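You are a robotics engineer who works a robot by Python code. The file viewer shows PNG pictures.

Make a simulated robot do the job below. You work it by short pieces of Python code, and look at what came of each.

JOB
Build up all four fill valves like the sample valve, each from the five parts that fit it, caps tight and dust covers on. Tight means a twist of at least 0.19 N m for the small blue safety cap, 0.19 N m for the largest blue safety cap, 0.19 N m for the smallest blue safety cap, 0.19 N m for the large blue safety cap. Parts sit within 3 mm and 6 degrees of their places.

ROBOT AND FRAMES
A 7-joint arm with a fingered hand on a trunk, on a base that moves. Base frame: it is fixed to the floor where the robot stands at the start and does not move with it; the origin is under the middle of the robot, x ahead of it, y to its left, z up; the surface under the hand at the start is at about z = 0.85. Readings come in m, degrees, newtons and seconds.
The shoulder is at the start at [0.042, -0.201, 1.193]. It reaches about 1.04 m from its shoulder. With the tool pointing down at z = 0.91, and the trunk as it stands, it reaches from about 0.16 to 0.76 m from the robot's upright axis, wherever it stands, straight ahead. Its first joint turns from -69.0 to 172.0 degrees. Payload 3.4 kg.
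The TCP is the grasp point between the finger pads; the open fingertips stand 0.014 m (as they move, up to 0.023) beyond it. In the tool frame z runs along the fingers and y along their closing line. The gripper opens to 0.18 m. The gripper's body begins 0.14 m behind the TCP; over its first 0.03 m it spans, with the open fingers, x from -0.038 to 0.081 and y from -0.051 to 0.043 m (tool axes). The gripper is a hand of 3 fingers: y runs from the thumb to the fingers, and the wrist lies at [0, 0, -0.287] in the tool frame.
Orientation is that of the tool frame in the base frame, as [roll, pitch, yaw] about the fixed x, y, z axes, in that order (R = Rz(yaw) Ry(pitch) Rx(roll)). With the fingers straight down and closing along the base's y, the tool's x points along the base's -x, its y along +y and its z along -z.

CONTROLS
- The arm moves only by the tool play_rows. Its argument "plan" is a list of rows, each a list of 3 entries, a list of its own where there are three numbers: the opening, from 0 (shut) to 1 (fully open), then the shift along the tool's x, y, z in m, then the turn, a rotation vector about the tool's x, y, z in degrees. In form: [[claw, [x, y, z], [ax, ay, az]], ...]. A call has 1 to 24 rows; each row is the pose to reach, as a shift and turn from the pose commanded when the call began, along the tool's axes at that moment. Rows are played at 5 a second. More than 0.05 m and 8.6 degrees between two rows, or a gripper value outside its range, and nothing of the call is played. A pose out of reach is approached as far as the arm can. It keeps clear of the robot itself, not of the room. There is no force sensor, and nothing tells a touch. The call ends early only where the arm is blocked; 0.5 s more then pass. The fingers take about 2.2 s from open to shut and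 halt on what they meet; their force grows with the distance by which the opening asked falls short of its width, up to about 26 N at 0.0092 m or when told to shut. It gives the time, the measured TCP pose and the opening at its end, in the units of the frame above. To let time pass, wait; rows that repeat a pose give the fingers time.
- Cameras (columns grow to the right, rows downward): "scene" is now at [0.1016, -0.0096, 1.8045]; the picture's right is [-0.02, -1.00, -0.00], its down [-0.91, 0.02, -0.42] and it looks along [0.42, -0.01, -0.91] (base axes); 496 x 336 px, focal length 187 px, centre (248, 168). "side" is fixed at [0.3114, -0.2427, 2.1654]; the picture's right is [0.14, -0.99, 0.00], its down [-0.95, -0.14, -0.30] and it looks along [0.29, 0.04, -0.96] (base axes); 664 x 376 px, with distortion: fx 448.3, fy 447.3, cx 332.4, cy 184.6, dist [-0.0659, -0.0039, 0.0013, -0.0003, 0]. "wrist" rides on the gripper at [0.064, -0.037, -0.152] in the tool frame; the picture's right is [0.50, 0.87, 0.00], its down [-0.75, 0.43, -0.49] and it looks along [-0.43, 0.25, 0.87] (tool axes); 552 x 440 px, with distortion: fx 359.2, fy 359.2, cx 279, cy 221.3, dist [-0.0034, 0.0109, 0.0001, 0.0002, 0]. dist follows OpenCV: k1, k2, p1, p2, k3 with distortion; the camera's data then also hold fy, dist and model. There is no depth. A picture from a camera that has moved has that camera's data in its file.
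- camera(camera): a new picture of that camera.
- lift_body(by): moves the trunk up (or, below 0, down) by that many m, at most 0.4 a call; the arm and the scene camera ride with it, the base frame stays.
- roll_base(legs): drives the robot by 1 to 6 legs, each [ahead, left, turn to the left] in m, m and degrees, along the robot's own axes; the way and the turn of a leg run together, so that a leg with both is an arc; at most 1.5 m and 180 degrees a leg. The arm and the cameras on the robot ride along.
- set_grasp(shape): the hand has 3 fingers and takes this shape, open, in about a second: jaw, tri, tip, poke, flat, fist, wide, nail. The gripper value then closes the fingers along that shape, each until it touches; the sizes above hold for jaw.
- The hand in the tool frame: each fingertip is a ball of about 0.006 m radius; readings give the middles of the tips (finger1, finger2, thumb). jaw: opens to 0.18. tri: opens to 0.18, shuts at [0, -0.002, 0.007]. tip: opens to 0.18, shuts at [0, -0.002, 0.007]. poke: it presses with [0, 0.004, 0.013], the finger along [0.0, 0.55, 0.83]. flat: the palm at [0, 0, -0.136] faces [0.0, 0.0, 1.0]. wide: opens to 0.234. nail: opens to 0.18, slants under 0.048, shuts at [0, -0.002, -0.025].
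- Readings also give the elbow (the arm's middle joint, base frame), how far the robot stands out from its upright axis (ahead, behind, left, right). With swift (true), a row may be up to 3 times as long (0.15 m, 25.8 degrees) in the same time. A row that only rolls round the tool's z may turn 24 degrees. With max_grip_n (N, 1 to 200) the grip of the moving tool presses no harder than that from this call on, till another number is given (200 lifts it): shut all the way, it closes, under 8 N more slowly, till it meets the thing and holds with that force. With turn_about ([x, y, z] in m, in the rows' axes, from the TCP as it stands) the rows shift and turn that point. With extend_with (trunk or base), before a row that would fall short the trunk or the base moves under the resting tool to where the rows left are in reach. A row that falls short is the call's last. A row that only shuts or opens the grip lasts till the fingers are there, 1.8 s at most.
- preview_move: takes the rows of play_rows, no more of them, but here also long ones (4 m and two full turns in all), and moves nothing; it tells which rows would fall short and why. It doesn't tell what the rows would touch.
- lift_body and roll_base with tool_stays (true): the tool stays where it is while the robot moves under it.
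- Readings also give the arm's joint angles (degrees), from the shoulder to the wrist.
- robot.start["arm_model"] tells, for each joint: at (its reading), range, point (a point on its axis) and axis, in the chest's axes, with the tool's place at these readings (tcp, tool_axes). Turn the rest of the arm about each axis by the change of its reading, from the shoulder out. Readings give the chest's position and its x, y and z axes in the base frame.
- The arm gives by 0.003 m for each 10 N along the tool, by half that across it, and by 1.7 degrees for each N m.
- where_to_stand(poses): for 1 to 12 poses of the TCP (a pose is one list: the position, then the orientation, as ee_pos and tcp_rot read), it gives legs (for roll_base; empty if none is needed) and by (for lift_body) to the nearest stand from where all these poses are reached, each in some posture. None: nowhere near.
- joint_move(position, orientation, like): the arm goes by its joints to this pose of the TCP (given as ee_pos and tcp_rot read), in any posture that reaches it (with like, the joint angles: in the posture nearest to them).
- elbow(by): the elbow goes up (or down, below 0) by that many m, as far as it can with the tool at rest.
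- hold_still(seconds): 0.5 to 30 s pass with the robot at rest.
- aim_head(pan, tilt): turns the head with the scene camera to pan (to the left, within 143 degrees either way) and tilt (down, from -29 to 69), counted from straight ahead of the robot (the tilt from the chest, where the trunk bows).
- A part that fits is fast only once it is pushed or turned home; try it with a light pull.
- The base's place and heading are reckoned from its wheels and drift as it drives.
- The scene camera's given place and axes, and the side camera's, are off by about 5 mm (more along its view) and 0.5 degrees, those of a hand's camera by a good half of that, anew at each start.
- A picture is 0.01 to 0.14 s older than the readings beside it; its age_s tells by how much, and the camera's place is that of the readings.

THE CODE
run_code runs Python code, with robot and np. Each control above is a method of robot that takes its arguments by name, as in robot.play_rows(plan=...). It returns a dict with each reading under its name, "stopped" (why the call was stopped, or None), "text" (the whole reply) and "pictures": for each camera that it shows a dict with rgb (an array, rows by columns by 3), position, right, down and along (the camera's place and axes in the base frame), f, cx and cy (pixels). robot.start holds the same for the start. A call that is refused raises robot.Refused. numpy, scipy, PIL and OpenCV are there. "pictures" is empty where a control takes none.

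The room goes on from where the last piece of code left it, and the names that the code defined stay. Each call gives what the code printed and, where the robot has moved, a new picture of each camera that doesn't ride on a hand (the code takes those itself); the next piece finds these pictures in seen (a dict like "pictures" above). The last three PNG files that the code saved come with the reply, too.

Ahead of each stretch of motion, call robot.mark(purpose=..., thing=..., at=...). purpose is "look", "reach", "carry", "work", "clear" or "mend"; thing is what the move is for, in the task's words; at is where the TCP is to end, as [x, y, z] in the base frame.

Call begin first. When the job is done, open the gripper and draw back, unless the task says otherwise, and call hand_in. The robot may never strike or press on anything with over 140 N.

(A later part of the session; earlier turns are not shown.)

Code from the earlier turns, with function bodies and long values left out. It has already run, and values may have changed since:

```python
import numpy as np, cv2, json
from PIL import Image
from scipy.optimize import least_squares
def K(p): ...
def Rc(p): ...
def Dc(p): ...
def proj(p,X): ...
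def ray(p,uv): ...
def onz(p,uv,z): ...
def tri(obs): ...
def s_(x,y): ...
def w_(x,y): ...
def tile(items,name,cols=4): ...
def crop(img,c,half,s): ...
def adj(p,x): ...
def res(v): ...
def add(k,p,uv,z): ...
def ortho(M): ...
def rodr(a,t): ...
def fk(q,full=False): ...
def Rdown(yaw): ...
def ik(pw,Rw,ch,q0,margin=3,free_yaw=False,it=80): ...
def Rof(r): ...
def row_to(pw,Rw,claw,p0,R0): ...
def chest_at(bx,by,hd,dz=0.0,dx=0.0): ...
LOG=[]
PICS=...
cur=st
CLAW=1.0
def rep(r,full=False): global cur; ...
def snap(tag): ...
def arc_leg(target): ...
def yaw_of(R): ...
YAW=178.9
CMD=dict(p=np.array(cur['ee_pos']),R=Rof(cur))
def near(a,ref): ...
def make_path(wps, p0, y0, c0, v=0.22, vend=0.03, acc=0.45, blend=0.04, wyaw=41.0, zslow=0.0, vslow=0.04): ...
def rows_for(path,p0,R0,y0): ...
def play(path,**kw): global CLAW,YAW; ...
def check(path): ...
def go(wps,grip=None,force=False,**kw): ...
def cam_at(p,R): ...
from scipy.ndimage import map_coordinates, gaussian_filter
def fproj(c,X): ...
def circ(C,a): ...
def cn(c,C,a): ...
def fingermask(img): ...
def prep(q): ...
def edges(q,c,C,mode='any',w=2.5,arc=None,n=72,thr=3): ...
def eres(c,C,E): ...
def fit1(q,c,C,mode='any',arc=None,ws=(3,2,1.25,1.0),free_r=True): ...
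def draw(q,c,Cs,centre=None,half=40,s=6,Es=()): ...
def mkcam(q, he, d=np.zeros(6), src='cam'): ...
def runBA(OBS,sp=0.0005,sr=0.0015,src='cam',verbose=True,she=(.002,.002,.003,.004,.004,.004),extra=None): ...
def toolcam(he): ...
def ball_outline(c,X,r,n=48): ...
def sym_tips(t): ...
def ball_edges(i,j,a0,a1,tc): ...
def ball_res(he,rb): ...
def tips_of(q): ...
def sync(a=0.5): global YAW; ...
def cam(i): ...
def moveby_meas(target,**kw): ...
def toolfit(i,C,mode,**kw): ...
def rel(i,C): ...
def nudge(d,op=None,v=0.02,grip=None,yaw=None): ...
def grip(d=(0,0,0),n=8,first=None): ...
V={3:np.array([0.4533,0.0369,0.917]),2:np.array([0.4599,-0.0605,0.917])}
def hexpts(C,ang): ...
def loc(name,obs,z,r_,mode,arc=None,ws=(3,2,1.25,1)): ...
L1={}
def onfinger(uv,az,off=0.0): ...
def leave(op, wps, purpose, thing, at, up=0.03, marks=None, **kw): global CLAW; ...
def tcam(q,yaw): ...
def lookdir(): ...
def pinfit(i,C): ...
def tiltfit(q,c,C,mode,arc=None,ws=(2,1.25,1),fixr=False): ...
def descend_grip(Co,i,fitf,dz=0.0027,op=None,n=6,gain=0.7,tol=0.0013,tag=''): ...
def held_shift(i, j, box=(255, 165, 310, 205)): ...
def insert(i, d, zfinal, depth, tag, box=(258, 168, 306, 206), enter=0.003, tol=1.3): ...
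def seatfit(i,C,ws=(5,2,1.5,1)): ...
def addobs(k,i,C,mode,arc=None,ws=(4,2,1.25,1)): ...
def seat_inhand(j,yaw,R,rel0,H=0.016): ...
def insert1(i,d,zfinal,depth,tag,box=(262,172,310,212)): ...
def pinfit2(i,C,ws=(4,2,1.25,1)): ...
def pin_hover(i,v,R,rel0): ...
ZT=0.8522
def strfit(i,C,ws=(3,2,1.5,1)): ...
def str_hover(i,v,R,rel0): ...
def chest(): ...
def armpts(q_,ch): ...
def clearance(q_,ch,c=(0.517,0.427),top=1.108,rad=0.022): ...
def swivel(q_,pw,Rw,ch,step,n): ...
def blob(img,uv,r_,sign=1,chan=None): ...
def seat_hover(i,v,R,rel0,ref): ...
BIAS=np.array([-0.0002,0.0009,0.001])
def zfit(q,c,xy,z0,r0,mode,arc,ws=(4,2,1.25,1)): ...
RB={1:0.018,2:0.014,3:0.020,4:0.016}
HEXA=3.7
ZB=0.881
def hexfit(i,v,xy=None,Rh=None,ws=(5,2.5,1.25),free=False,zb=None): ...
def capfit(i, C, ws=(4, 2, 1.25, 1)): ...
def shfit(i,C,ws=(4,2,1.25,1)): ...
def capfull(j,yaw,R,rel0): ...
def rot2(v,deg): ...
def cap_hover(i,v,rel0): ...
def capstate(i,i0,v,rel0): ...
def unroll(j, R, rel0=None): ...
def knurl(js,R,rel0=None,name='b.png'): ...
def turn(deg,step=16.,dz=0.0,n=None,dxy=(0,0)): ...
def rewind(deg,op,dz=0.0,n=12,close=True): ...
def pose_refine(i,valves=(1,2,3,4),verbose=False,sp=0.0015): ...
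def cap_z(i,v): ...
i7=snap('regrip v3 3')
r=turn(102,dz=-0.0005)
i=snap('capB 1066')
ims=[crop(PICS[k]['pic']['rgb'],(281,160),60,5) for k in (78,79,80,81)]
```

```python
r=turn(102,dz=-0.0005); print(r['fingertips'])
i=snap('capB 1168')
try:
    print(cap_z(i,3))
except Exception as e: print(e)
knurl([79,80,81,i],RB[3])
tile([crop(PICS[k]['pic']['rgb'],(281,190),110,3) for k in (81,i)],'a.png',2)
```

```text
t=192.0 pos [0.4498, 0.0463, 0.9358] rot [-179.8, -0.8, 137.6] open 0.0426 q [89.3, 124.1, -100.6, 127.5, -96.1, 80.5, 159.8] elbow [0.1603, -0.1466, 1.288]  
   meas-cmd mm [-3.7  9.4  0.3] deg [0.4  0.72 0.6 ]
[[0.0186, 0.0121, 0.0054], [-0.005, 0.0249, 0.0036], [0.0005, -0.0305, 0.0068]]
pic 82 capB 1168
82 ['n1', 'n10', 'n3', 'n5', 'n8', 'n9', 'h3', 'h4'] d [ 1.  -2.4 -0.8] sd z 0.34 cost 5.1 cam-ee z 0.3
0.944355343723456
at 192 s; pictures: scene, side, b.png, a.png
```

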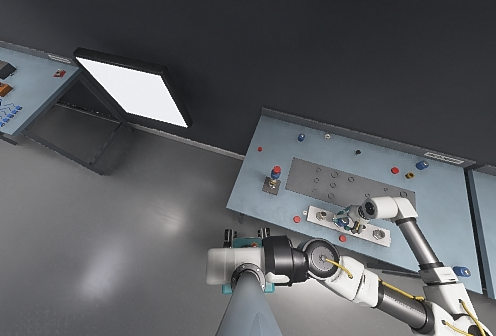

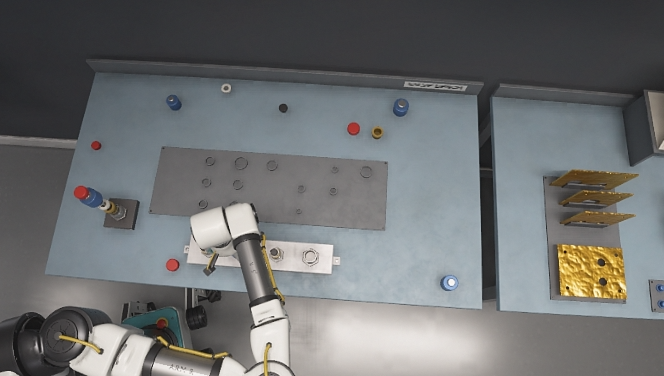

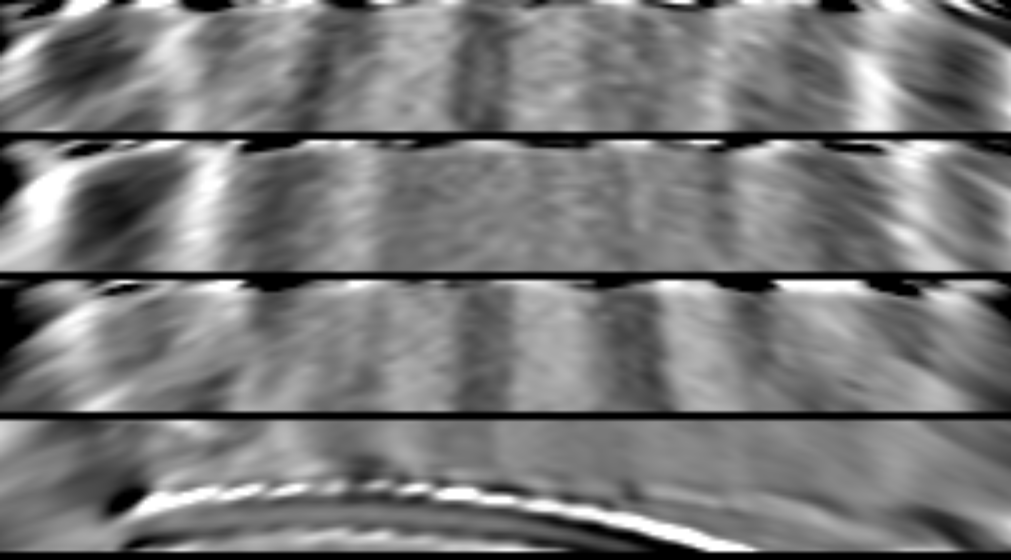

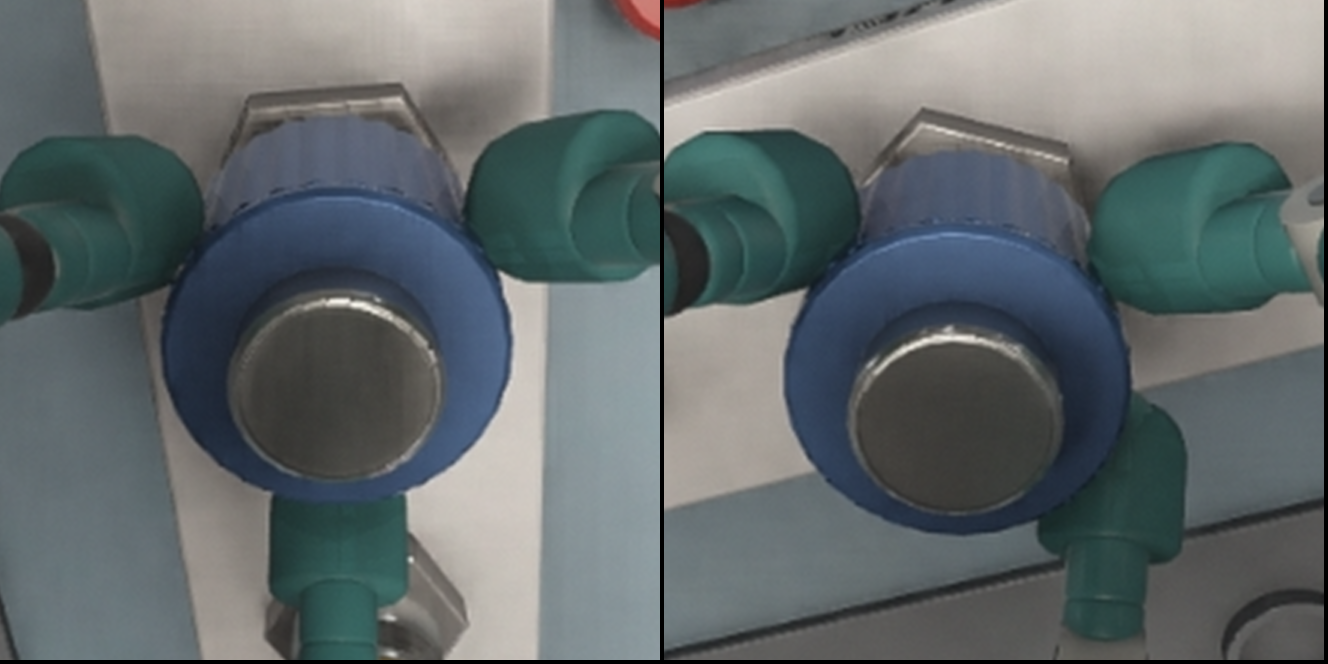

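```python
print(cur['text'])
q0=np.array(cur['joint angles']); r0=cur
r=play(np.array([np.r_[CMD['p'],YAW,0.066/0.18]])); print(r['fingertips'], np.array(r['joint angles'])-q0)
i=snap('capB released')
print(cap_z(i,3))
tile([crop(PICS[k]['pic']['rgb'],(281,190),110,3) for k in (82,i)],'a.png',2)
```

```text
clock: 192.0
ee_pos: [0.4498, 0.0463, 0.9358]
tcp_rot: [-179.8, -0.8, 137.6]
opening: 0.0426
shape: jaw
fingertips: [[0.0186, 0.0121, 0.0054], [-0.005, 0.0249, 0.0036], [0.0005, -0.0305, 0.0068]]
joint angles: [89.3, 124.1, -100.6, 127.5, -96.1, 80.5, 159.8]
elbow: [0.1603, -0.1466, 1.288]
joints allow a turn about the tool's z of: [10.0, -330.0]
trunk travel left (down, up): [-0.4, 0.142]
robot x, y, heading: [0.0945, 0.4153, 24.0]
stands out: [0.288, 0.29, 0.264, 0.62]
chest position: [0.0997, 0.41, 1.29]
chest axes: [[0.9153, 0.4025, -0.0162], [-0.4025, 0.9154, 0.003], [0.016, 0.0038, 0.9999]]
head pan, tilt: [-1.3, 65.2]
t=193.5 pos [0.4541, 0.038, 0.9367] rot [180.0, -0.2, 136.9] open 0.0661 q [89.4, 124.4, -100.1, 127.6, -96.5, 80.6, 160.5] elbow [0.1582, -0.1462, 1.2898]  
   meas-cmd mm [0.6 1.1 1.2] deg [ 0.14  0.15 -0.1 ]
[[0.0346, 0.0197, 0.0074], [-0.034, 0.02, 0.0071], [-0.0003, -0.039, 0.0068]] [ 0.1  0.3  0.5  0.1 -0.4  0.1  0.7]
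pic 83 capB released
83 ['n1', 'n10', 'n3', 'n5', 'n7', 'n8', 'n9', 'h3', 'h4'] d [ 0.2  0.1 -0.7] sd z 0.33 cost 2.2 cam-ee z 0.2
0.9445405734794742
at 194 s; pictures: scene, side, a.png
```

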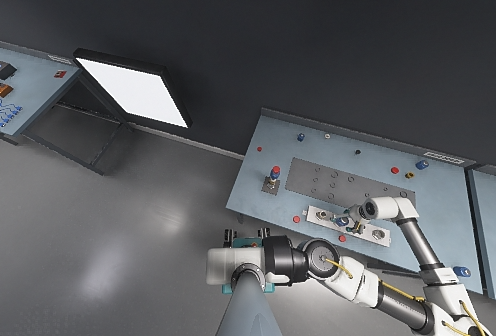

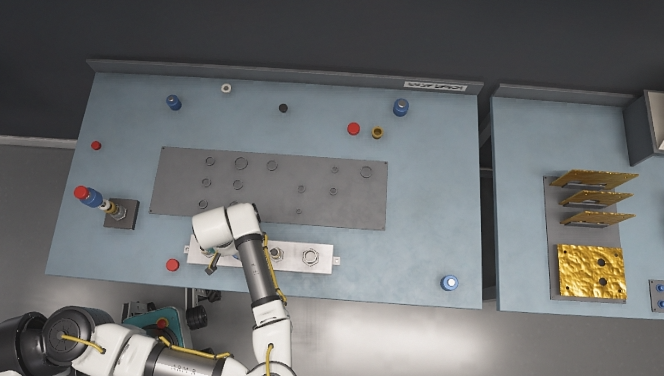

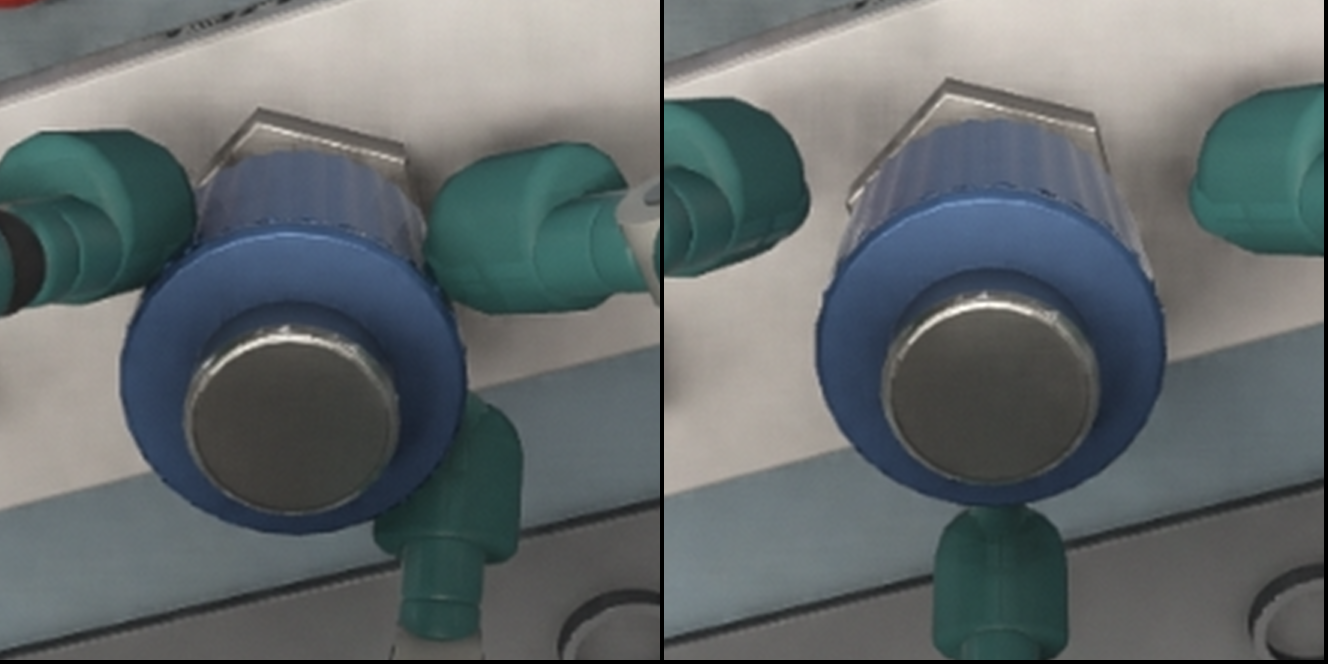

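```python
def redmask(im):
    a=im.astype(float); return (a[...,0]>1.6*a[...,1]+10)&(a[...,0]>1.6*a[...,2]+10)
from scipy import ndimage as ndi
found=[]
for k,q in enumerate(PICS):
    m=redmask(q['pic']['rgb']); lb,n=ndi.label(m)
    for j in range(1,n+1):
        ys,xs=np.nonzero(lb==j)
        if len(xs)<150: continue
        edge=xs.min()<2 or ys.min()<2 or xs.max()>549 or ys.max()>437
        P=onz(cam(k),np.array([xs.mean(),ys.mean()]),0.862)
        found.append((k,q['stand'],len(xs),edge,np.round(np.ravel(P),3),(int(xs.mean()),int(ys.mean()))))
for f in found:
    if not f[3]: print(f)
```

```text
(0, 0, 827, np.False_, array([0.392, 0.   , 0.862]), (496, 125))
(0, 0, 518, np.False_, array([ 0.901, -0.217,  0.862]), (136, 345))
(1, 0, 823, np.False_, array([0.393, 0.001, 0.862]), (496, 125))
(1, 0, 515, np.False_, array([ 0.902, -0.216,  0.862]), (136, 346))
(2, 1, 807, np.False_, array([ 0.384, -0.007,  0.862]), (497, 128))
(2, 1, 501, np.False_, array([ 0.888, -0.23 ,  0.862]), (141, 348))
(3, 1, 1005, np.False_, array([ 0.386, -0.008,  0.862]), (367, 128))
(3, 1, 811, np.False_, array([0.39 , 0.238, 0.862]), (470, 310))
(4, 1, 741, np.False_, array([0.388, 0.238, 0.862]), (315, 270))
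(5, 1, 323, np.False_, array([0.724, 0.58 , 0.862]), (225, 364))
(11, 1, 193, np.False_, array([0.335, 0.13 , 0.862]), (493, 134))
(11, 1, 494, np.False_, array([0.398, 0.234, 0.862]), (467, 270))
(12, 1, 190, np.False_, array([0.336, 0.124, 0.862]), (495, 136))
(12, 1, 403, np.False_, array([0.399, 0.232, 0.862]), (468, 281))
(14, 1, 1380, np.False_, array([ 0.383, -0.009,  0.862]), (375, 327))
(15, 1, 1727, np.False_, array([ 0.383, -0.011,  0.862]), (391, 360))
(16, 1, 1723, np.False_, array([ 0.384, -0.01 ,  0.862]), (391, 361))
(17, 1, 1726, np.False_, array([ 0.384, -0.01 ,  0.862]), (391, 360))
(18, 1, 1474, np.False_, array([ 0.384, -0.006,  0.862]), (373, 331))
(19, 1, 1211, np.False_, array([0.39 , 0.238, 0.862]), (432, 307))
(20, 1, 1161, np.False_, array([0.392, 0.24 , 0.862]), (440, 321))
(24, 1, 173, np.False_, array([0.335, 0.131, 0.862]), (487, 141))
(24, 1, 636, np.False_, array([0.396, 0.235, 0.862]), (459, 272))
(25, 1, 184, np.False_, array([0.401, 0.233, 0.862]), (467, 293))
(29, 1, 750, np.False_, array([ 0.388, -0.002,  0.862]), (246, 236))
(30, 1, 840, np.False_, array([ 0.387, -0.003,  0.862]), (244, 247))
(31, 1, 1082, np.False_, array([ 0.387, -0.004,  0.862]), (245, 262))
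(35, 1, 1069, np.False_, array([ 0.384, -0.006,  0.862]), (196, 219))
(36, 1, 1328, np.False_, array([ 0.385, -0.005,  0.862]), (192, 229))
(40, 1, 1038, np.False_, array([ 0.386, -0.007,  0.862]), (215, 216))
(41, 1, 1124, np.False_, array([ 0.386, -0.006,  0.862]), (212, 224))
(42, 1, 1216, np.False_, array([ 0.384, -0.006,  0.862]), (209, 232))
(46, 1, 1414, np.False_, array([0.39 , 0.239, 0.862]), (368, 241))
(47, 1, 1541, np.False_, array([0.39 , 0.238, 0.862]), (374, 251))
(48, 1, 1732, np.False_, array([0.39 , 0.239, 0.862]), (380, 265))
(52, 1, 1392, np.False_, array([0.39 , 0.24 , 0.862]), (350, 261))
(53, 1, 1542, np.False_, array([0.389, 0.239, 0.862]), (356, 273))
(57, 1, 1378, np.False_, array([0.39 , 0.241, 0.862]), (378, 229))
(58, 1, 1489, np.False_, array([0.39 , 0.24 , 0.862]), (384, 238))
(59, 1, 1633, np.False_, array([0.39 , 0.239, 0.862]), (389, 246))
(63, 1, 803, np.False_, array([ 0.381, -0.001,  0.862]), (169, 113))
(64, 1, 1301, np.False_, array([ 0.381, -0.003,  0.862]), (153, 126))
(65, 1, 1277, np.False_, array([ 0.382, -0.003,  0.862]), (151, 127))
(66, 1, 929, np.False_, array([ 0.384, -0.01 ,  0.862]), (333, 236))
(67, 1, 782, np.False_, array([ 0.386, -0.007,  0.862]), (376, 32))
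(67, 1, 1175, np.False_, array([0.39 , 0.238, 0.862]), (405, 333))
(68, 1, 2076, np.False_, array([ 0.386, -0.006,  0.862]), (173, 49))
(69, 1, 928, np.False_, array([ 0.383, -0.009,  0.862]), (335, 236))
(70, 1, 926, np.False_, array([ 0.382, -0.009,  0.862]), (336, 237))
(71, 1, 975, np.False_, array([ 0.385, -0.007,  0.862]), (394, 49))
(71, 1, 1128, np.False_, array([0.391, 0.239, 0.862]), (377, 347))
(72, 1, 2201, np.False_, array([ 0.385, -0.006,  0.862]), (170, 55))
(73, 1, 496, np.False_, array([ 0.375, -0.003,  0.862]), (142, 124))
(74, 1, 1235, np.False_, array([ 0.38 , -0.002,  0.862]), (150, 129))
(75, 1, 1141, np.False_, array([ 0.384, -0.009,  0.862]), (345, 233))
(76, 1, 854, np.False_, array([ 0.385, -0.008,  0.862]), (383, 36))
(76, 1, 1180, np.False_, array([0.39 , 0.238, 0.862]), (402, 341))
(77, 1, 2213, np.False_, array([ 0.384, -0.007,  0.862]), (169, 56))
(78, 1, 549, np.False_, array([ 0.375, -0.003,  0.862]), (142, 125))
(79, 1, 1288, np.False_, array([ 0.381, -0.003,  0.862]), (149, 129))
(80, 1, 847, np.False_, array([ 0.382, -0.011,  0.862]), (326, 246))
(81, 1, 1681, np.False_, array([ 0.382, -0.008,  0.862]), (407, 63))
(81, 1, 1084, np.False_, array([0.389, 0.237, 0.862]), (353, 355))
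(82, 1, 2409, np.False_, array([ 0.384, -0.005,  0.862]), (168, 51))
(83, 1, 2190, np.False_, array([ 0.385, -0.009,  0.862]), (172, 43))
at 194 s; pictures: none, as the robot has not moved
```

```python
from skimage import measure as skm
```

```text
Traceback (most recent call last):
  File "code100", line 1, in <module>
    from skimage import measure as skm
ModuleNotFoundError: No module named 'skimage'
at 194 s; pictures: none, as the robot has not moved
```

```python
from scipy.spatial import ConvexHull
def redness(im):
    a=im.astype(float); return a[...,0]-0.5*(a[...,1]+a[...,2])
def red_edge(im,uv,rmax=45,n=72):
    # sub-pixel outline of a red blob along rays from its middle
    A=im.astype(float); Rn=(A[...,0]-0.5*(A[...,1]+A[...,2])); out=[]
    rr=np.arange(0,rmax,0.1)
    for a in np.linspace(0,2*np.pi,n,endpoint=False):
        d=np.array([np.cos(a),np.sin(a)]); P=np.array(uv)+rr[:,None]*d
        v=map_coordinates(Rn,[P[:,1],P[:,0]],order=1,mode='nearest')
        k=np.nonzero(v<15)[0]
        if not len(k): continue
        k=k[0]; lo=np.median(v[min(k+10,len(v)-1):min(k+25,len(v))]) if k+25<len(v) else 0
        hi=v[max(k-40,0):k].max() if k>0 else 0
        hi=np.median(v[max(k-40,0):max(k-25,1)])
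        t=(hi+lo)/2; j=k+8 if k+8<len(v) else k
        while j>0 and v[j]<t: j-=1
        out.append(P[j]+d*0.05)
    return np.array(out)
def hull_res(c,P,E):
    # P: x,y,ztop,r,zbot ; signed px distance of points E from the outline
    a=np.linspace(0,2*np.pi,72,endpoint=False)
    U=np.vstack([fproj(c,circ([P[0],P[1],P[2],P[3]],a)),fproj(c,circ([P[0],P[1],P[4],P[3]],a))])
    H=ConvexHull(U).equations
    return (E@H[:,:2].T+H[:,2]).max(1)
def coverfit(views,P0,free_h=True):
    Es=[(cam(k) if isinstance(k,(int,np.integer)) else k, red_edge((PICS[k]['pic'] if isinstance(k,(int,np.integer)) else k)['rgb'],uv)) for k,uv in views]
    n=len(Es)
    def f(x):
        return np.concatenate([hull_res(c,[P0[0]+x[2+2*j]*1e-3,P0[1]+x[3+2*j]*1e-3,P0[2]+x[0]*1e-3*free_h,P0[3]+x[1]*1e-3,ZT],E) for j,(c,E) in enumerate(Es)]+[x[:1]*0.02])
    o=least_squares(f,np.zeros(2+2*n),loss='cauchy',f_scale=0.4)
    return P0[2]+o.x[0]*1e-3*free_h,P0[3]+o.x[1]*1e-3,np.array(P0[:2])+o.x[2:].reshape(-1,2)*1e-3,np.median(abs(o.fun))
F={}
for f in found:
    if f[3] or f[1]!=1 and f[0]>1: continue
    for nm,xy in dict(redA=(0.893,-0.228),redB=(0.385,-0.006),redC=(0.389,0.24),redD=(0.724,0.581)).items():
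        if np.hypot(*(f[4][:2]-xy))<0.02: F.setdefault(nm,[]).append((f[0],f[5]))
sel=dict(redB=[14,15,16,18,31,36,42,68,72,77,82,83],redC=[19,20,46,47,48,52,53,57,58,59,67,71,76],redA=[0,1,2],redD=[5])
for nm in sel:
    v=[(k,uv) for k,uv in F[nm] if k in sel[nm]]
    for fh in (True,False):
        z,r,xy,m=coverfit(v,[*dict(redA=(0.893,-0.228),redB=(0.385,-0.006),redC=(0.389,0.24),redD=(0.724,0.581))[nm],0.865,0.015],fh)
        print(nm,fh,round(z,4),round(r,5),np.round(xy.mean(0),4),np.round(xy.std(0),4),round(m,2))
ims=[]
for nm,k in (('redB',83),('redB',15),('redC',48),('redC',71),('redA',2),('redD',5)):
    uv=[u for kk,u in F[nm] if kk==k][0]; ims.append(crop(PICS[k]['pic']['rgb'],uv,36,5))
tile(ims,'a.png',3)
```

```text
redB True 0.8651 0.01541 [ 0.3851 -0.0061] [0.0008 0.0012] 0.28
redB False 0.865 0.01545 [ 0.3851 -0.0061] [0.0008 0.0012] 0.28
redC True 0.8652 0.01736 [0.3903 0.2412] [0.0005 0.0008] 0.14
redC False 0.865 0.01744 [0.3903 0.2413] [0.0005 0.0008] 0.14
redA True 0.8661 0.01873 [ 0.9    -0.2207] [0.006  0.0064] 0.1
redA False 0.865 0.0192 [ 0.9008 -0.2207] [0.006  0.0064] 0.12
redD True 0.866 0.01283 [0.725  0.5825] [0. 0.] 0.09
redD False 0.865 0.01318 [0.7254 0.583 ] [0. 0.] 0.14
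at 194 s; pictures: a.png
```

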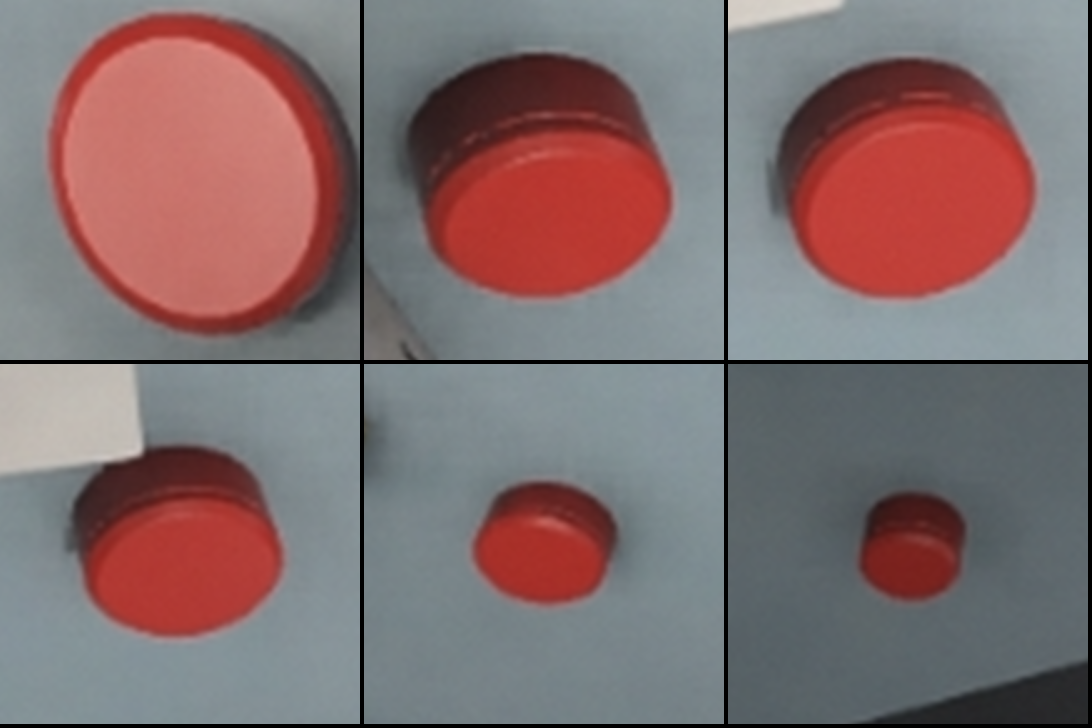

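```python
print(L1); print(V); print(RB)
for k in range(60,67): print(k,PICS[k]['tag'],PICS[k]['p'],round(yaw_of(PICS[k]['R']),1),PICS[k]['op'])
```

```text
{'ringA': array([ 0.4007, -0.1535,  0.8682,  0.0184]), 'ringA_i': array([ 0.4006, -0.1538,  0.8682,  0.0104]), 'ringB': array([ 0.6488, -0.2077,  0.8712,  0.0126]), 'ringD': array([0.4107, 0.4219, 0.8682, 0.0146]), 'pinB': array([ 0.5407, -0.0837,  0.88  ,  0.0158]), 'pinA': array([0.7027, 0.0236, 0.883 , 0.0119]), 'pinC': array([ 0.4392, -0.2779,  0.88  ,  0.0099]), 'bushD': array([0.5672, 0.5267, 0.8832, 0.0139]), 'bushB': array([0.8554, 0.1608, 0.8832, 0.0131]), 'b4': array([0.4472, 0.1342, 0.917 , 0.0167]), 'b1': array([ 0.4655, -0.1597,  0.917 ,  0.0175]), 'capA': array([0.8951, 0.3553, 0.913 ]), 'capB': array([ 0.8488, -0.0208,  0.913 ]), 'capC': array([ 0.9797, -0.3675,  0.913 ]), 'capD': array([ 0.443 , -0.5575,  0.913 ]), 'redD': array([0.724 , 0.5809, 0.865 ]), 'redA': array([ 0.8929, -0.2278,  0.865 ]), 'redB': array([ 0.3847, -0.0059,  0.865 ]), 'redC': array([0.3893, 0.2415, 0.865 ]), 'ringC': array([0.9788, 0.2047, 0.868 ]), 'pinD': array([0.928 , 0.0029, 0.878 ]), 'bushA': array([ 0.8856, -0.3049,  0.882 ])}
{3: array([0.4536, 0.0374, 0.9168]), 2: array([ 0.4602, -0.0602,  0.9168]), 4: array([0.4471, 0.135 , 0.9168]), 1: array([ 0.4668, -0.158 ,  0.9168])}
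{1: 0.018, 2: 0.014, 3: 0.02, 4: 0.016}
60 hover capB [ 0.8539 -0.0177  0.917 ] -15.1 0.0656
61 at capB [ 0.8525 -0.0194  0.8851] -15.1 0.0627
62 grip capB [ 0.8511 -0.0184  0.8859] -15.1 0.047
63 hover v3 cap [0.4537 0.0392 0.9821] 94.8 0.0466
64 on v3 cap [0.4547 0.039  0.9498] 94.8 0.0466
65 on v3 cap 2 [0.4557 0.0388 0.9454] 94.8 0.0473
66 turn v3 1 [0.454  0.0364 0.9443] -24.7 0.0477
at 194 s; pictures: none, as the robot has not moved
```

```python
ch=chest(); q=np.array(cur['joint angles'])
A=np.array([0.901,0.357])
wps=[([0.4535,0.0369,0.99],YAW+8,0.06),([A[0]-0.02,A[1]-0.015,0.99],295,0.054),([A[0],A[1],0.917],300,None)]
path=make_path(wps,CMD['p'],YAW,CLAW); print(len(path),check(path))
for x in path[::3].tolist()+[path[-1].tolist(),[A[0],A[1],0.885,300,0]]:
    q,e=ik(x[:3],Rdown(x[3]),ch,q); print(np.round(x,3),q.round(0),round(e,4),clearance(q,ch))
```

```text
23 every row is in reach
[  0.453   0.037   0.948 138.88    0.359] [ 89. 125. -99. 127. -95.  82. 157.] 0.0 (array([0.33 , 0.412, 0.347, 0.327]), array([ 0.154, -0.149,  1.289]), np.float64(0.066))
[  0.496   0.067   0.99  160.001   0.33 ] [ 90. 116. -92. 124. -91.  88. 142.] 0.0001 (array([0.315, 0.393, 0.347, 0.293]), array([ 0.214, -0.151,  1.29 ]), np.float64(0.066))
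[  0.566   0.117   0.99  184.376   0.325] [ 90. 101. -91. 116. -91.  88. 125.] 0.0 (array([0.274, 0.353, 0.347, 0.246]), array([ 0.311, -0.133,  1.289]), np.float64(0.066))
[  0.635   0.167   0.99  208.752   0.319] [ 90.  87. -91. 106. -91.  88. 103.] 0.0 (array([0.248, 0.333, 0.347, 0.219]), array([ 0.394, -0.096,  1.288]), np.float64(0.066))
[  0.705   0.216   0.99  233.127   0.314] [ 90.  75. -91.  93. -90.  88.  78.] 0.0 (array([0.244, 0.332, 0.339, 0.215]), array([ 0.461, -0.045,  1.288]), np.float64(0.066))
[  0.774   0.266   0.99  257.503   0.308] [ 90.  62. -91.  77. -90.  88.  51.] 0.0 (array([0.263, 0.336, 0.315, 0.236]), array([0.516, 0.02 , 1.287]), np.float64(0.066))
[  0.844   0.315   0.99  281.879   0.303] [ 90.  49. -91.  56. -90.  89.  19.] 0.0001 (array([0.304, 0.319, 0.274, 0.278]), array([0.557, 0.102, 1.286]), np.float64(0.066))
[  0.897   0.354   0.931 299.042   0.3  ] [ 85.  34. -91.  30. -89.  84.  -9.] 0.0 (array([0.327, 0.249, 0.202, 0.319]), array([0.578, 0.199, 1.256]), np.float64(0.066))
[  0.901   0.357   0.917 300.      0.3  ] [ 84.  32. -91.  27. -89.  83. -11.] 0.0 (array([0.327, 0.236, 0.19 , 0.322]), array([0.578, 0.211, 1.248]), np.float64(0.066))
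[  0.901   0.357   0.885 300.      0.   ] [ 81.  30. -91.  24. -88.  80. -13.] 0.0 (array([0.321, 0.22 , 0.175, 0.322]), array([0.576, 0.221, 1.232]), np.float64(0.066))
at 194 s; pictures: scene, side
```

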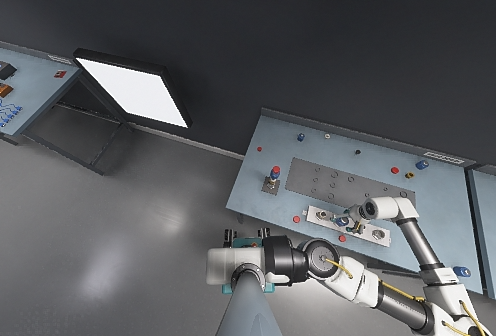

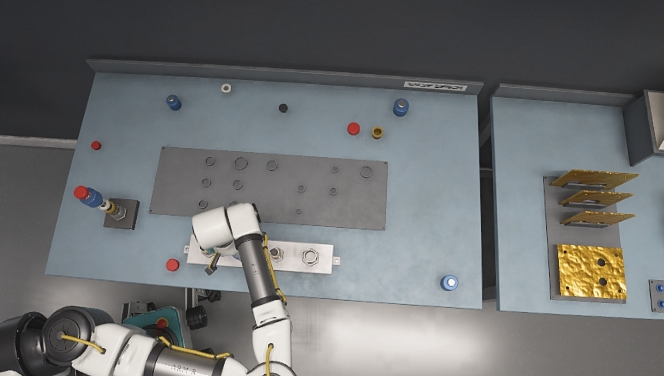

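```python
robot.mark(purpose='reach',thing='smallest blue safety cap',at=[0.901,0.357,0.886])
r=go([([0.4535,0.0369,0.992],YAW+6,0.066),([A[0]-0.02,A[1]-0.015,0.99],295,0.054),([A[0],A[1],0.917],300,None)],blend=[0.025,0.04],zslow=0.012,vslow=0.03,vend=0.015)
i=snap('hover capA')
R=RB[2]
C,m=shfit(i,[A[0],A[1],0.8896,R+0.0053],ws=(8,4,2,1.25,1)); print(C,m,rel(i,C)*1e3)
N,m=capfit(i,[C[0],C[1],0.9005,R-0.0068]); print(N,m)
Image.fromarray(draw(PICS[i],cam(i),[C,N,[C[0],C[1],ZT,R+0.0055]],half=70,s=6)).save('a.png')
Image.fromarray(cv2.resize(PICS[i]['pic']['rgb'],None,fx=2,fy=2)).save('b.png')
```

```text
t=197.2 pos [0.7029, 0.216, 0.9924] rot [-179.9, -0.2, -128.6] open 0.06 q [88.7, 75.6, -89.1, 94.8, -91.1, 89.0, 81.6] elbow [0.4599, -0.0458, 1.292]  
t=200.2 pos [0.9028, 0.3581, 0.9167] rot [179.6, 0.4, -60.3] open 0.0543 q [83.5, 33.3, -89.6, 30.2, -90.0, 83.0, -9.0] elbow [0.5811, 0.2034, 1.2534]  
   meas-cmd mm [ 1.8  1.1 -0.3] deg [ 0.15  0.55 -0.3 ]
pic 84 hover capA
[0.9032 0.3626 0.8896 0.0195] 0.15529103843118502 [  0.4388   4.4797 -27.1   ]
[0.9031 0.3621 0.9005 0.0075] 0.27155948558692095
at 200 s; pictures: scene, side, a.png, b.png
```

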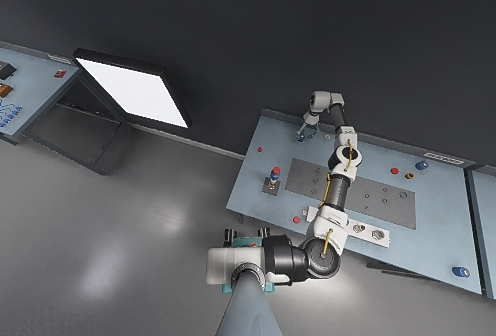

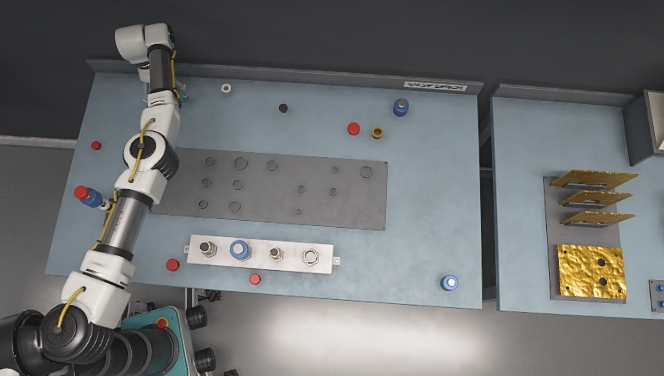

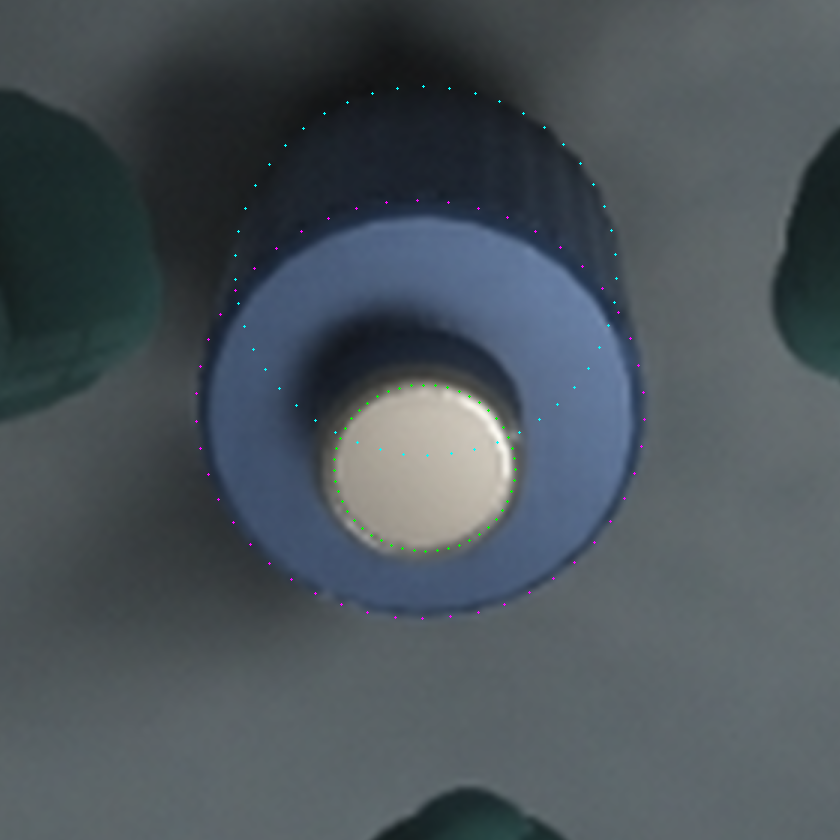

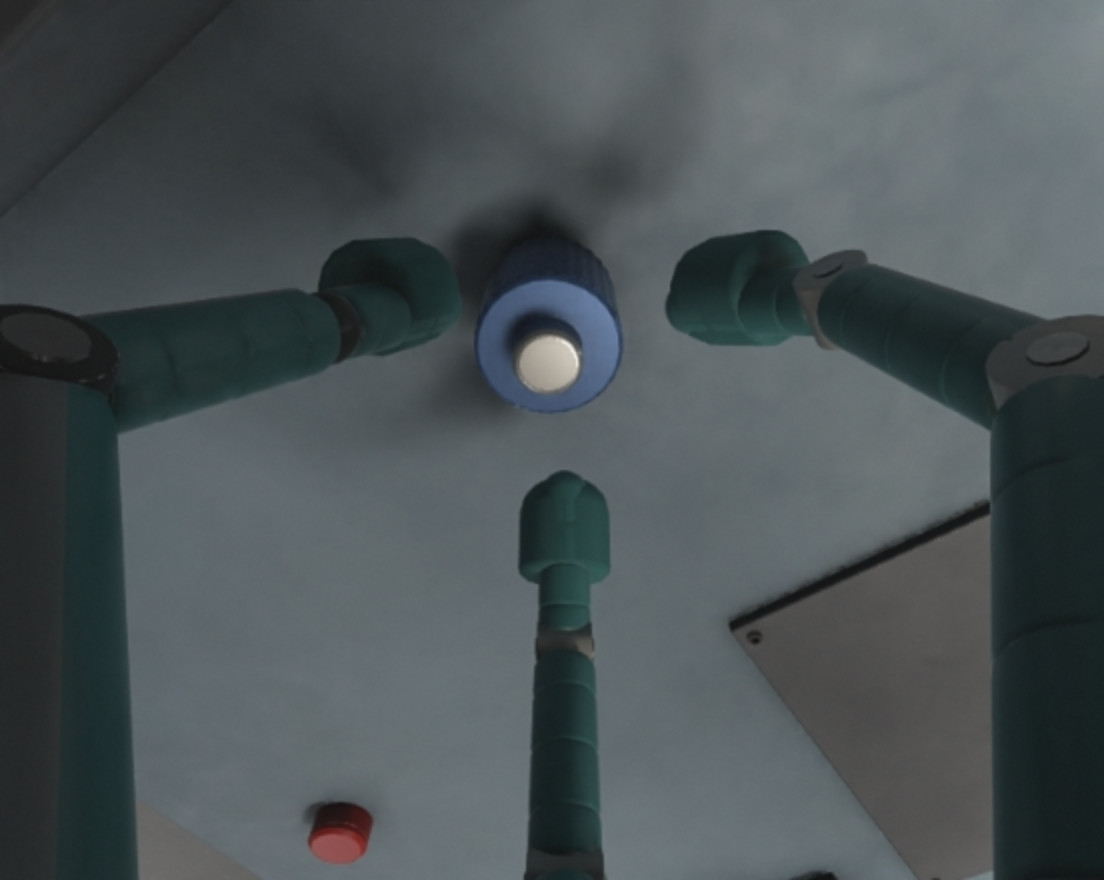

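```python
j,C,ok=descend_grip(C,i,shfit,dz=-0.0036,op=0.052,n=12,gain=0.95,tol=0.002,tag='capA')
```

```text
t=202.2 pos [0.9026, 0.3632, 0.8862] rot [179.7, 0.4, -60.3] open 0.0525 q [81.0, 31.0, -89.3, 26.3, -89.8, 80.5, -10.7] elbow [0.5769, 0.2179, 1.2338]  
   meas-cmd mm [1.2 1.9 0.4] deg [ 0.2   0.46 -0.3 ]
pic 85 at capA
[0.9017 0.3632 0.8896 0.0196] 0.1 [-0.9053 -0.0082  3.4   ]
t=203.8 pos [0.9025, 0.3637, 0.886] rot [179.6, 0.3, -60.4] open 0.0343 q [81.0, 30.9, -89.4, 26.3, -89.8, 80.5, -10.6] elbow [0.5769, 0.2179, 1.2338]  
   meas-cmd mm [1.1 2.4 0.2] deg [ 0.06  0.5  -0.4 ]
[[0.0187, 0.0114, 0.0076], [-0.0211, 0.012, 0.0068], [0.0002, -0.0221, 0.0066]]
pic 86 grip capA
[0.9009 0.3644 0.8896 0.0195] 0.15 [-1.5503  0.707   3.6   ]
at 204 s; pictures: scene, side, a.png
```

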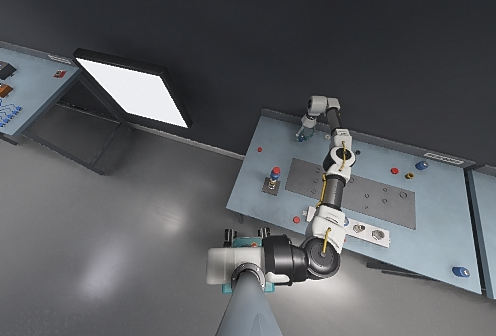

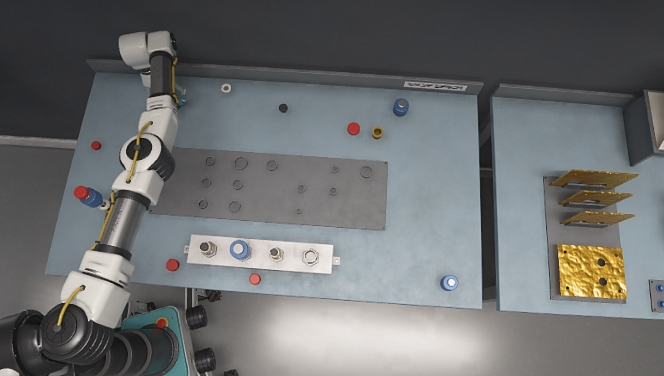

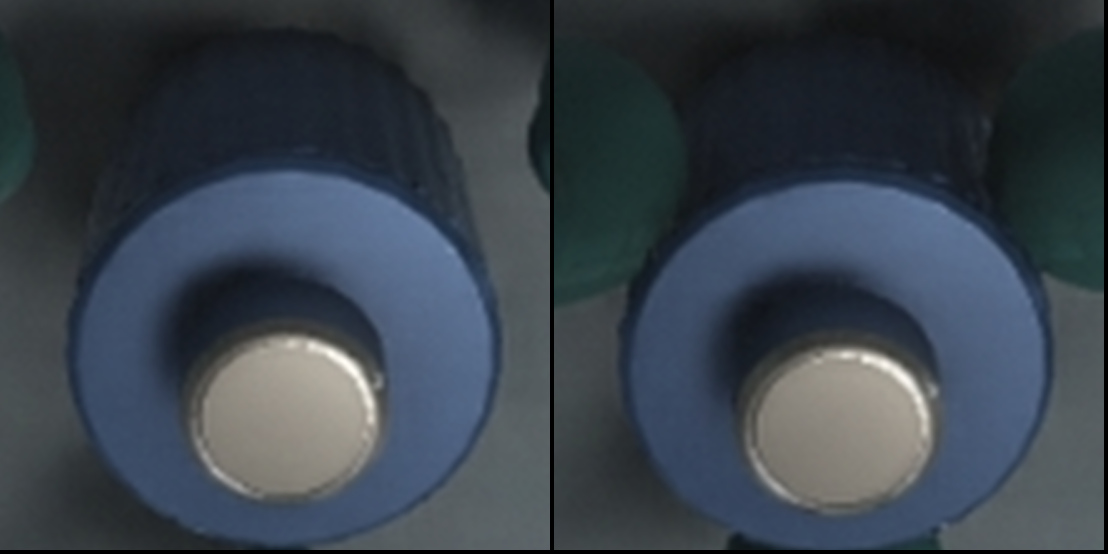

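```python
v=2; rel0=rel(j,C); yaw_g=YAW; yv=405
relv=np.r_[rot2(rel0[:2],yv-yaw_g),rel0[2]] if len(np.ravel(rot2(rel0[:2],10)))==2 else rot2(rel0,yv-yaw_g)
print(relv)
T=V[v][:2]-relv[:2]-BIAS[:2]
robot.mark(purpose='carry',thing='smallest blue safety cap',at=[float(V[v][0]),float(V[v][1]),0.945])
r=go([([CMD['p'][0],CMD['p'][1],0.97],YAW+8,None),([T[0]+0.02,T[1]+0.02,1.01],yv-2,None),([T[0],T[1],0.981],yv,None)],zslow=0.012,vslow=0.03,vend=0.015)
i=snap('hover v2 cap'); xy,F_,S_,N_=cap_hover(i,v,relv); print((xy-F_[:2])*1e3,(xy-S_[:2])*1e3,(V[v][:2]-S_[:2])*1e3)
```

```text
[-0.0003 -0.0017  0.0036]
t=209.1 pos [0.4611, -0.0582, 0.9831] rot [-179.7, 0.2, 45.0] open 0.0338 q [91.3, 130.9, -93.1, 115.9, -91.7, 87.8, -126.2] elbow [0.1147, -0.1398, 1.2908]  
   meas-cmd mm [0.4 1.2 2.1] deg [ 0.07  0.35 -0.  ]
pic 87 hover v2 cap
87 shoulder [-0.3 -1.3  3.6 19.6] 0.13 foot [  0.5  -0.8 -33.8  19.5] 0.53 boss [-0.4 -1.4 14.5  7.2] 0.19
hex [ 0.4605 -0.0595] 0.12 24
foot [ 0.4614 -0.059   0.9493  0.0195] shoulder [ 0.4608 -0.0595  0.9867  0.0196] boss [ 0.4608 -0.0597  0.9976  0.0072]
[-0.8764 -0.5749] [-0.349  -0.0215] [-0.6283 -0.6912]
at 209 s; pictures: scene, side, b.png
```

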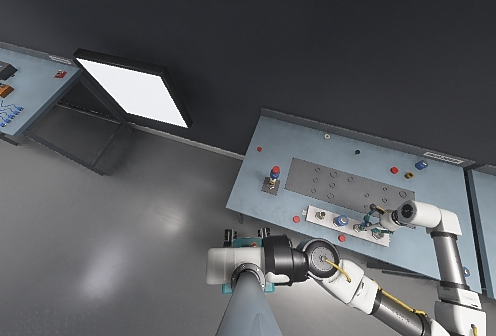

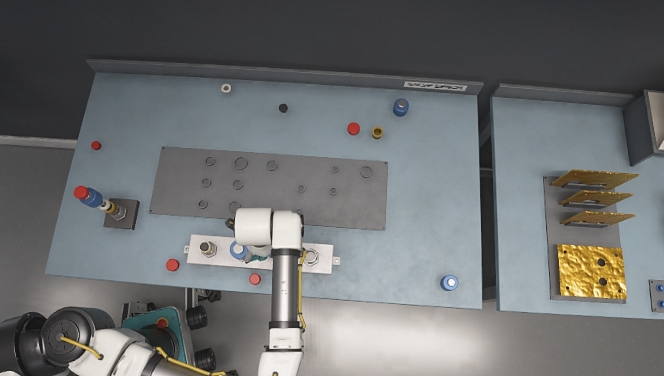

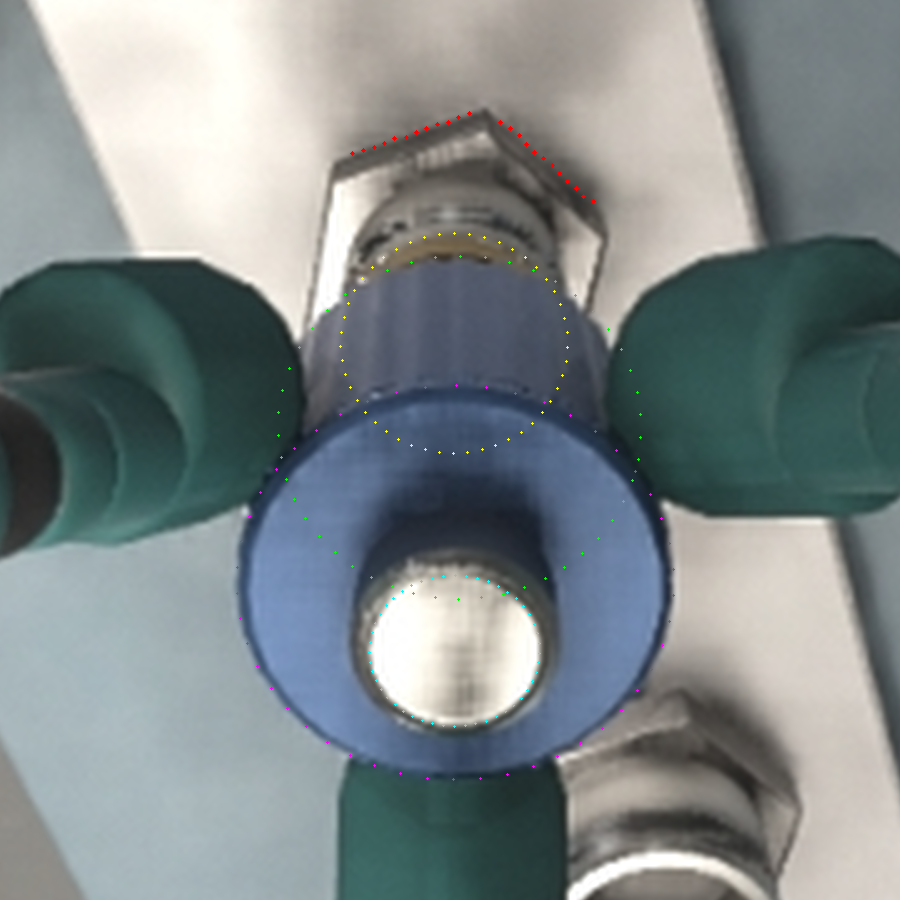

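```python
ih=i
p=CMD['p'][:2]+[-0.0005,-0.0002]
r=go([([p[0],p[1],0.965],None,None),([p[0],p[1],0.9425],None,None)],v=0.04,vend=0.012,blend=0.004)
i=snap('on v2 cap'); im=capstate(i,ih,v,relv); print(cap_z(i,v))
tile([crop(PICS[k]['pic']['rgb'],(281,175),75,4) for k in (ih,i)],'a.png',2)
```

```text
t=210.7 pos [0.4604, -0.0586, 0.9453] rot [-179.8, 0.1, 45.0] open 0.0346 q [91.5, 130.6, -98.7, 115.4, -94.2, 82.8, -126.1] elbow [0.1181, -0.1409, 1.2826]  
   meas-cmd mm [0.2 1.  2.8] deg [ 0.07  0.21 -0.  ]
pic 88 on v2 cap
88 shoulder [-0.3 -2.1  3.6 19.7] 0.18 foot [ -0.5  -1.9 -33.8  19.5] 0.48 boss [-0.4 -2.4 14.5  7.2] 0.15
  shift [0.5  1.75] 0.85 hex [ 0.464  -0.0597] 0.2 19 foot z 0.9115 tips [[0.0187, 0.0114, 0.0076], [-0.0215, 0.0126, 0.0064], [0.0002, -0.0221, 0.0066]]
88 ['h1'] d [-3.3 -0.3  0.3] sd z 1.2 cost 2.6 cam-ee z 0.5
0.9502219942373418
at 211 s; pictures: scene, side, a.png
```

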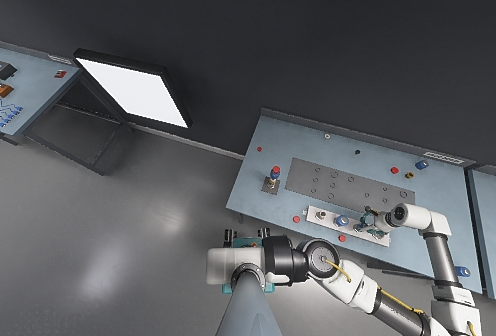

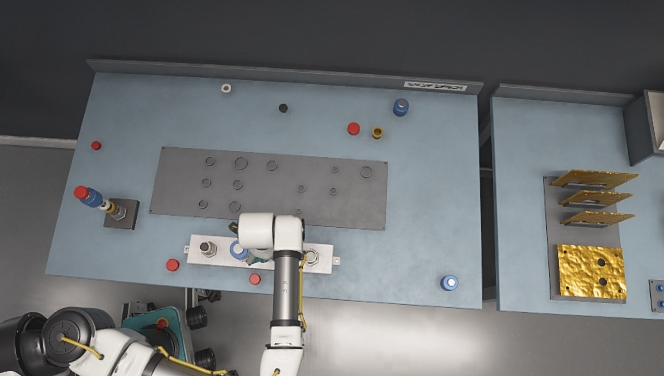

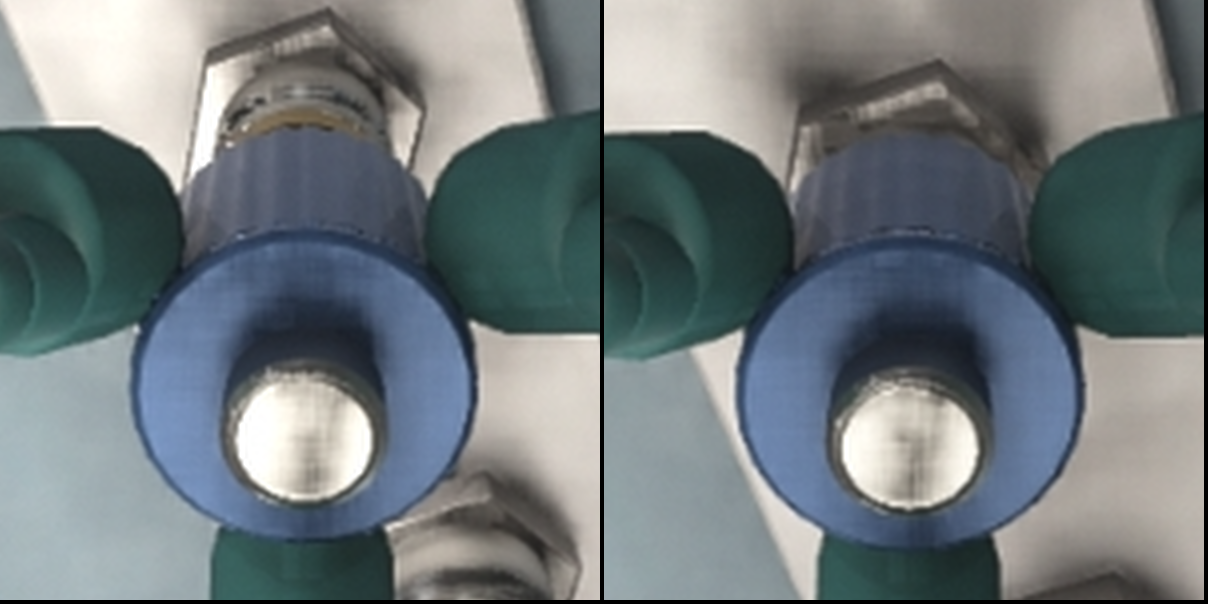

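```python
i=snap('on v2 cap b'); q=PICS[i]; print(q['pic'].get('age_s'),PICS[88]['pic'].get('age_s'), q['pic']['position'],PICS[88]['pic']['position'],cam(i)['position'])
out=[]
for k in (87,88,i):
    q=PICS[k]; c=cam(k); xy,Rh,m,n,e=hexfit(k,2); x1=hexfit(k,1); x3=hexfit(k,3); print(k,xy,m,n,x1[0],x1[2:4],x3[0],x3[2:4])
    im=crop(q['pic']['rgb'],(281,150),60,5).copy()
    for x in (e-[281,150]+60)*5: cv2.circle(im,tuple(int(round(a)) for a in x),2,(255,0,0),-1)
    for x in (fproj(c,hexpts([*V[2][:2],ZB,RB[2]+0.008],HEXA))-[281,150]+60)*5: cv2.circle(im,tuple(int(round(a)) for a in x),3,(0,255,0),-1)
    out.append(im)
tile(out,'a.png',3); Image.fromarray(cv2.resize(PICS[i]['pic']['rgb'],None,fx=2,fy=2)).save('b.png')
```

```text
pic 89 on v2 cap b
0.026 0.026 [0.4803 0.0127 1.0987] [0.4803 0.0127 1.0987] [0.4782 0.0083 1.094 ]
87 [ 0.4605 -0.0595] 0.12430045600388373 24 [ 0.471  -0.1575] (np.float64(0.4135506653691421), 22) [0.4538 0.0385] (np.float64(0.5781235437683458), 11)
88 [ 0.464  -0.0597] 0.204411545946677 19 [ 0.4703 -0.1574] (np.float64(0.18948426322355283), 24) [0.4539 0.038 ] (np.float64(0.7221529632962522), 12)
89 [ 0.4631 -0.0598] 0.2581005647068854 19 [ 0.4704 -0.1574] (np.float64(0.2900863986280577), 24) [0.4539 0.038 ] (np.float64(0.7192604241135037), 12)
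at 211 s; pictures: a.png, b.png
```

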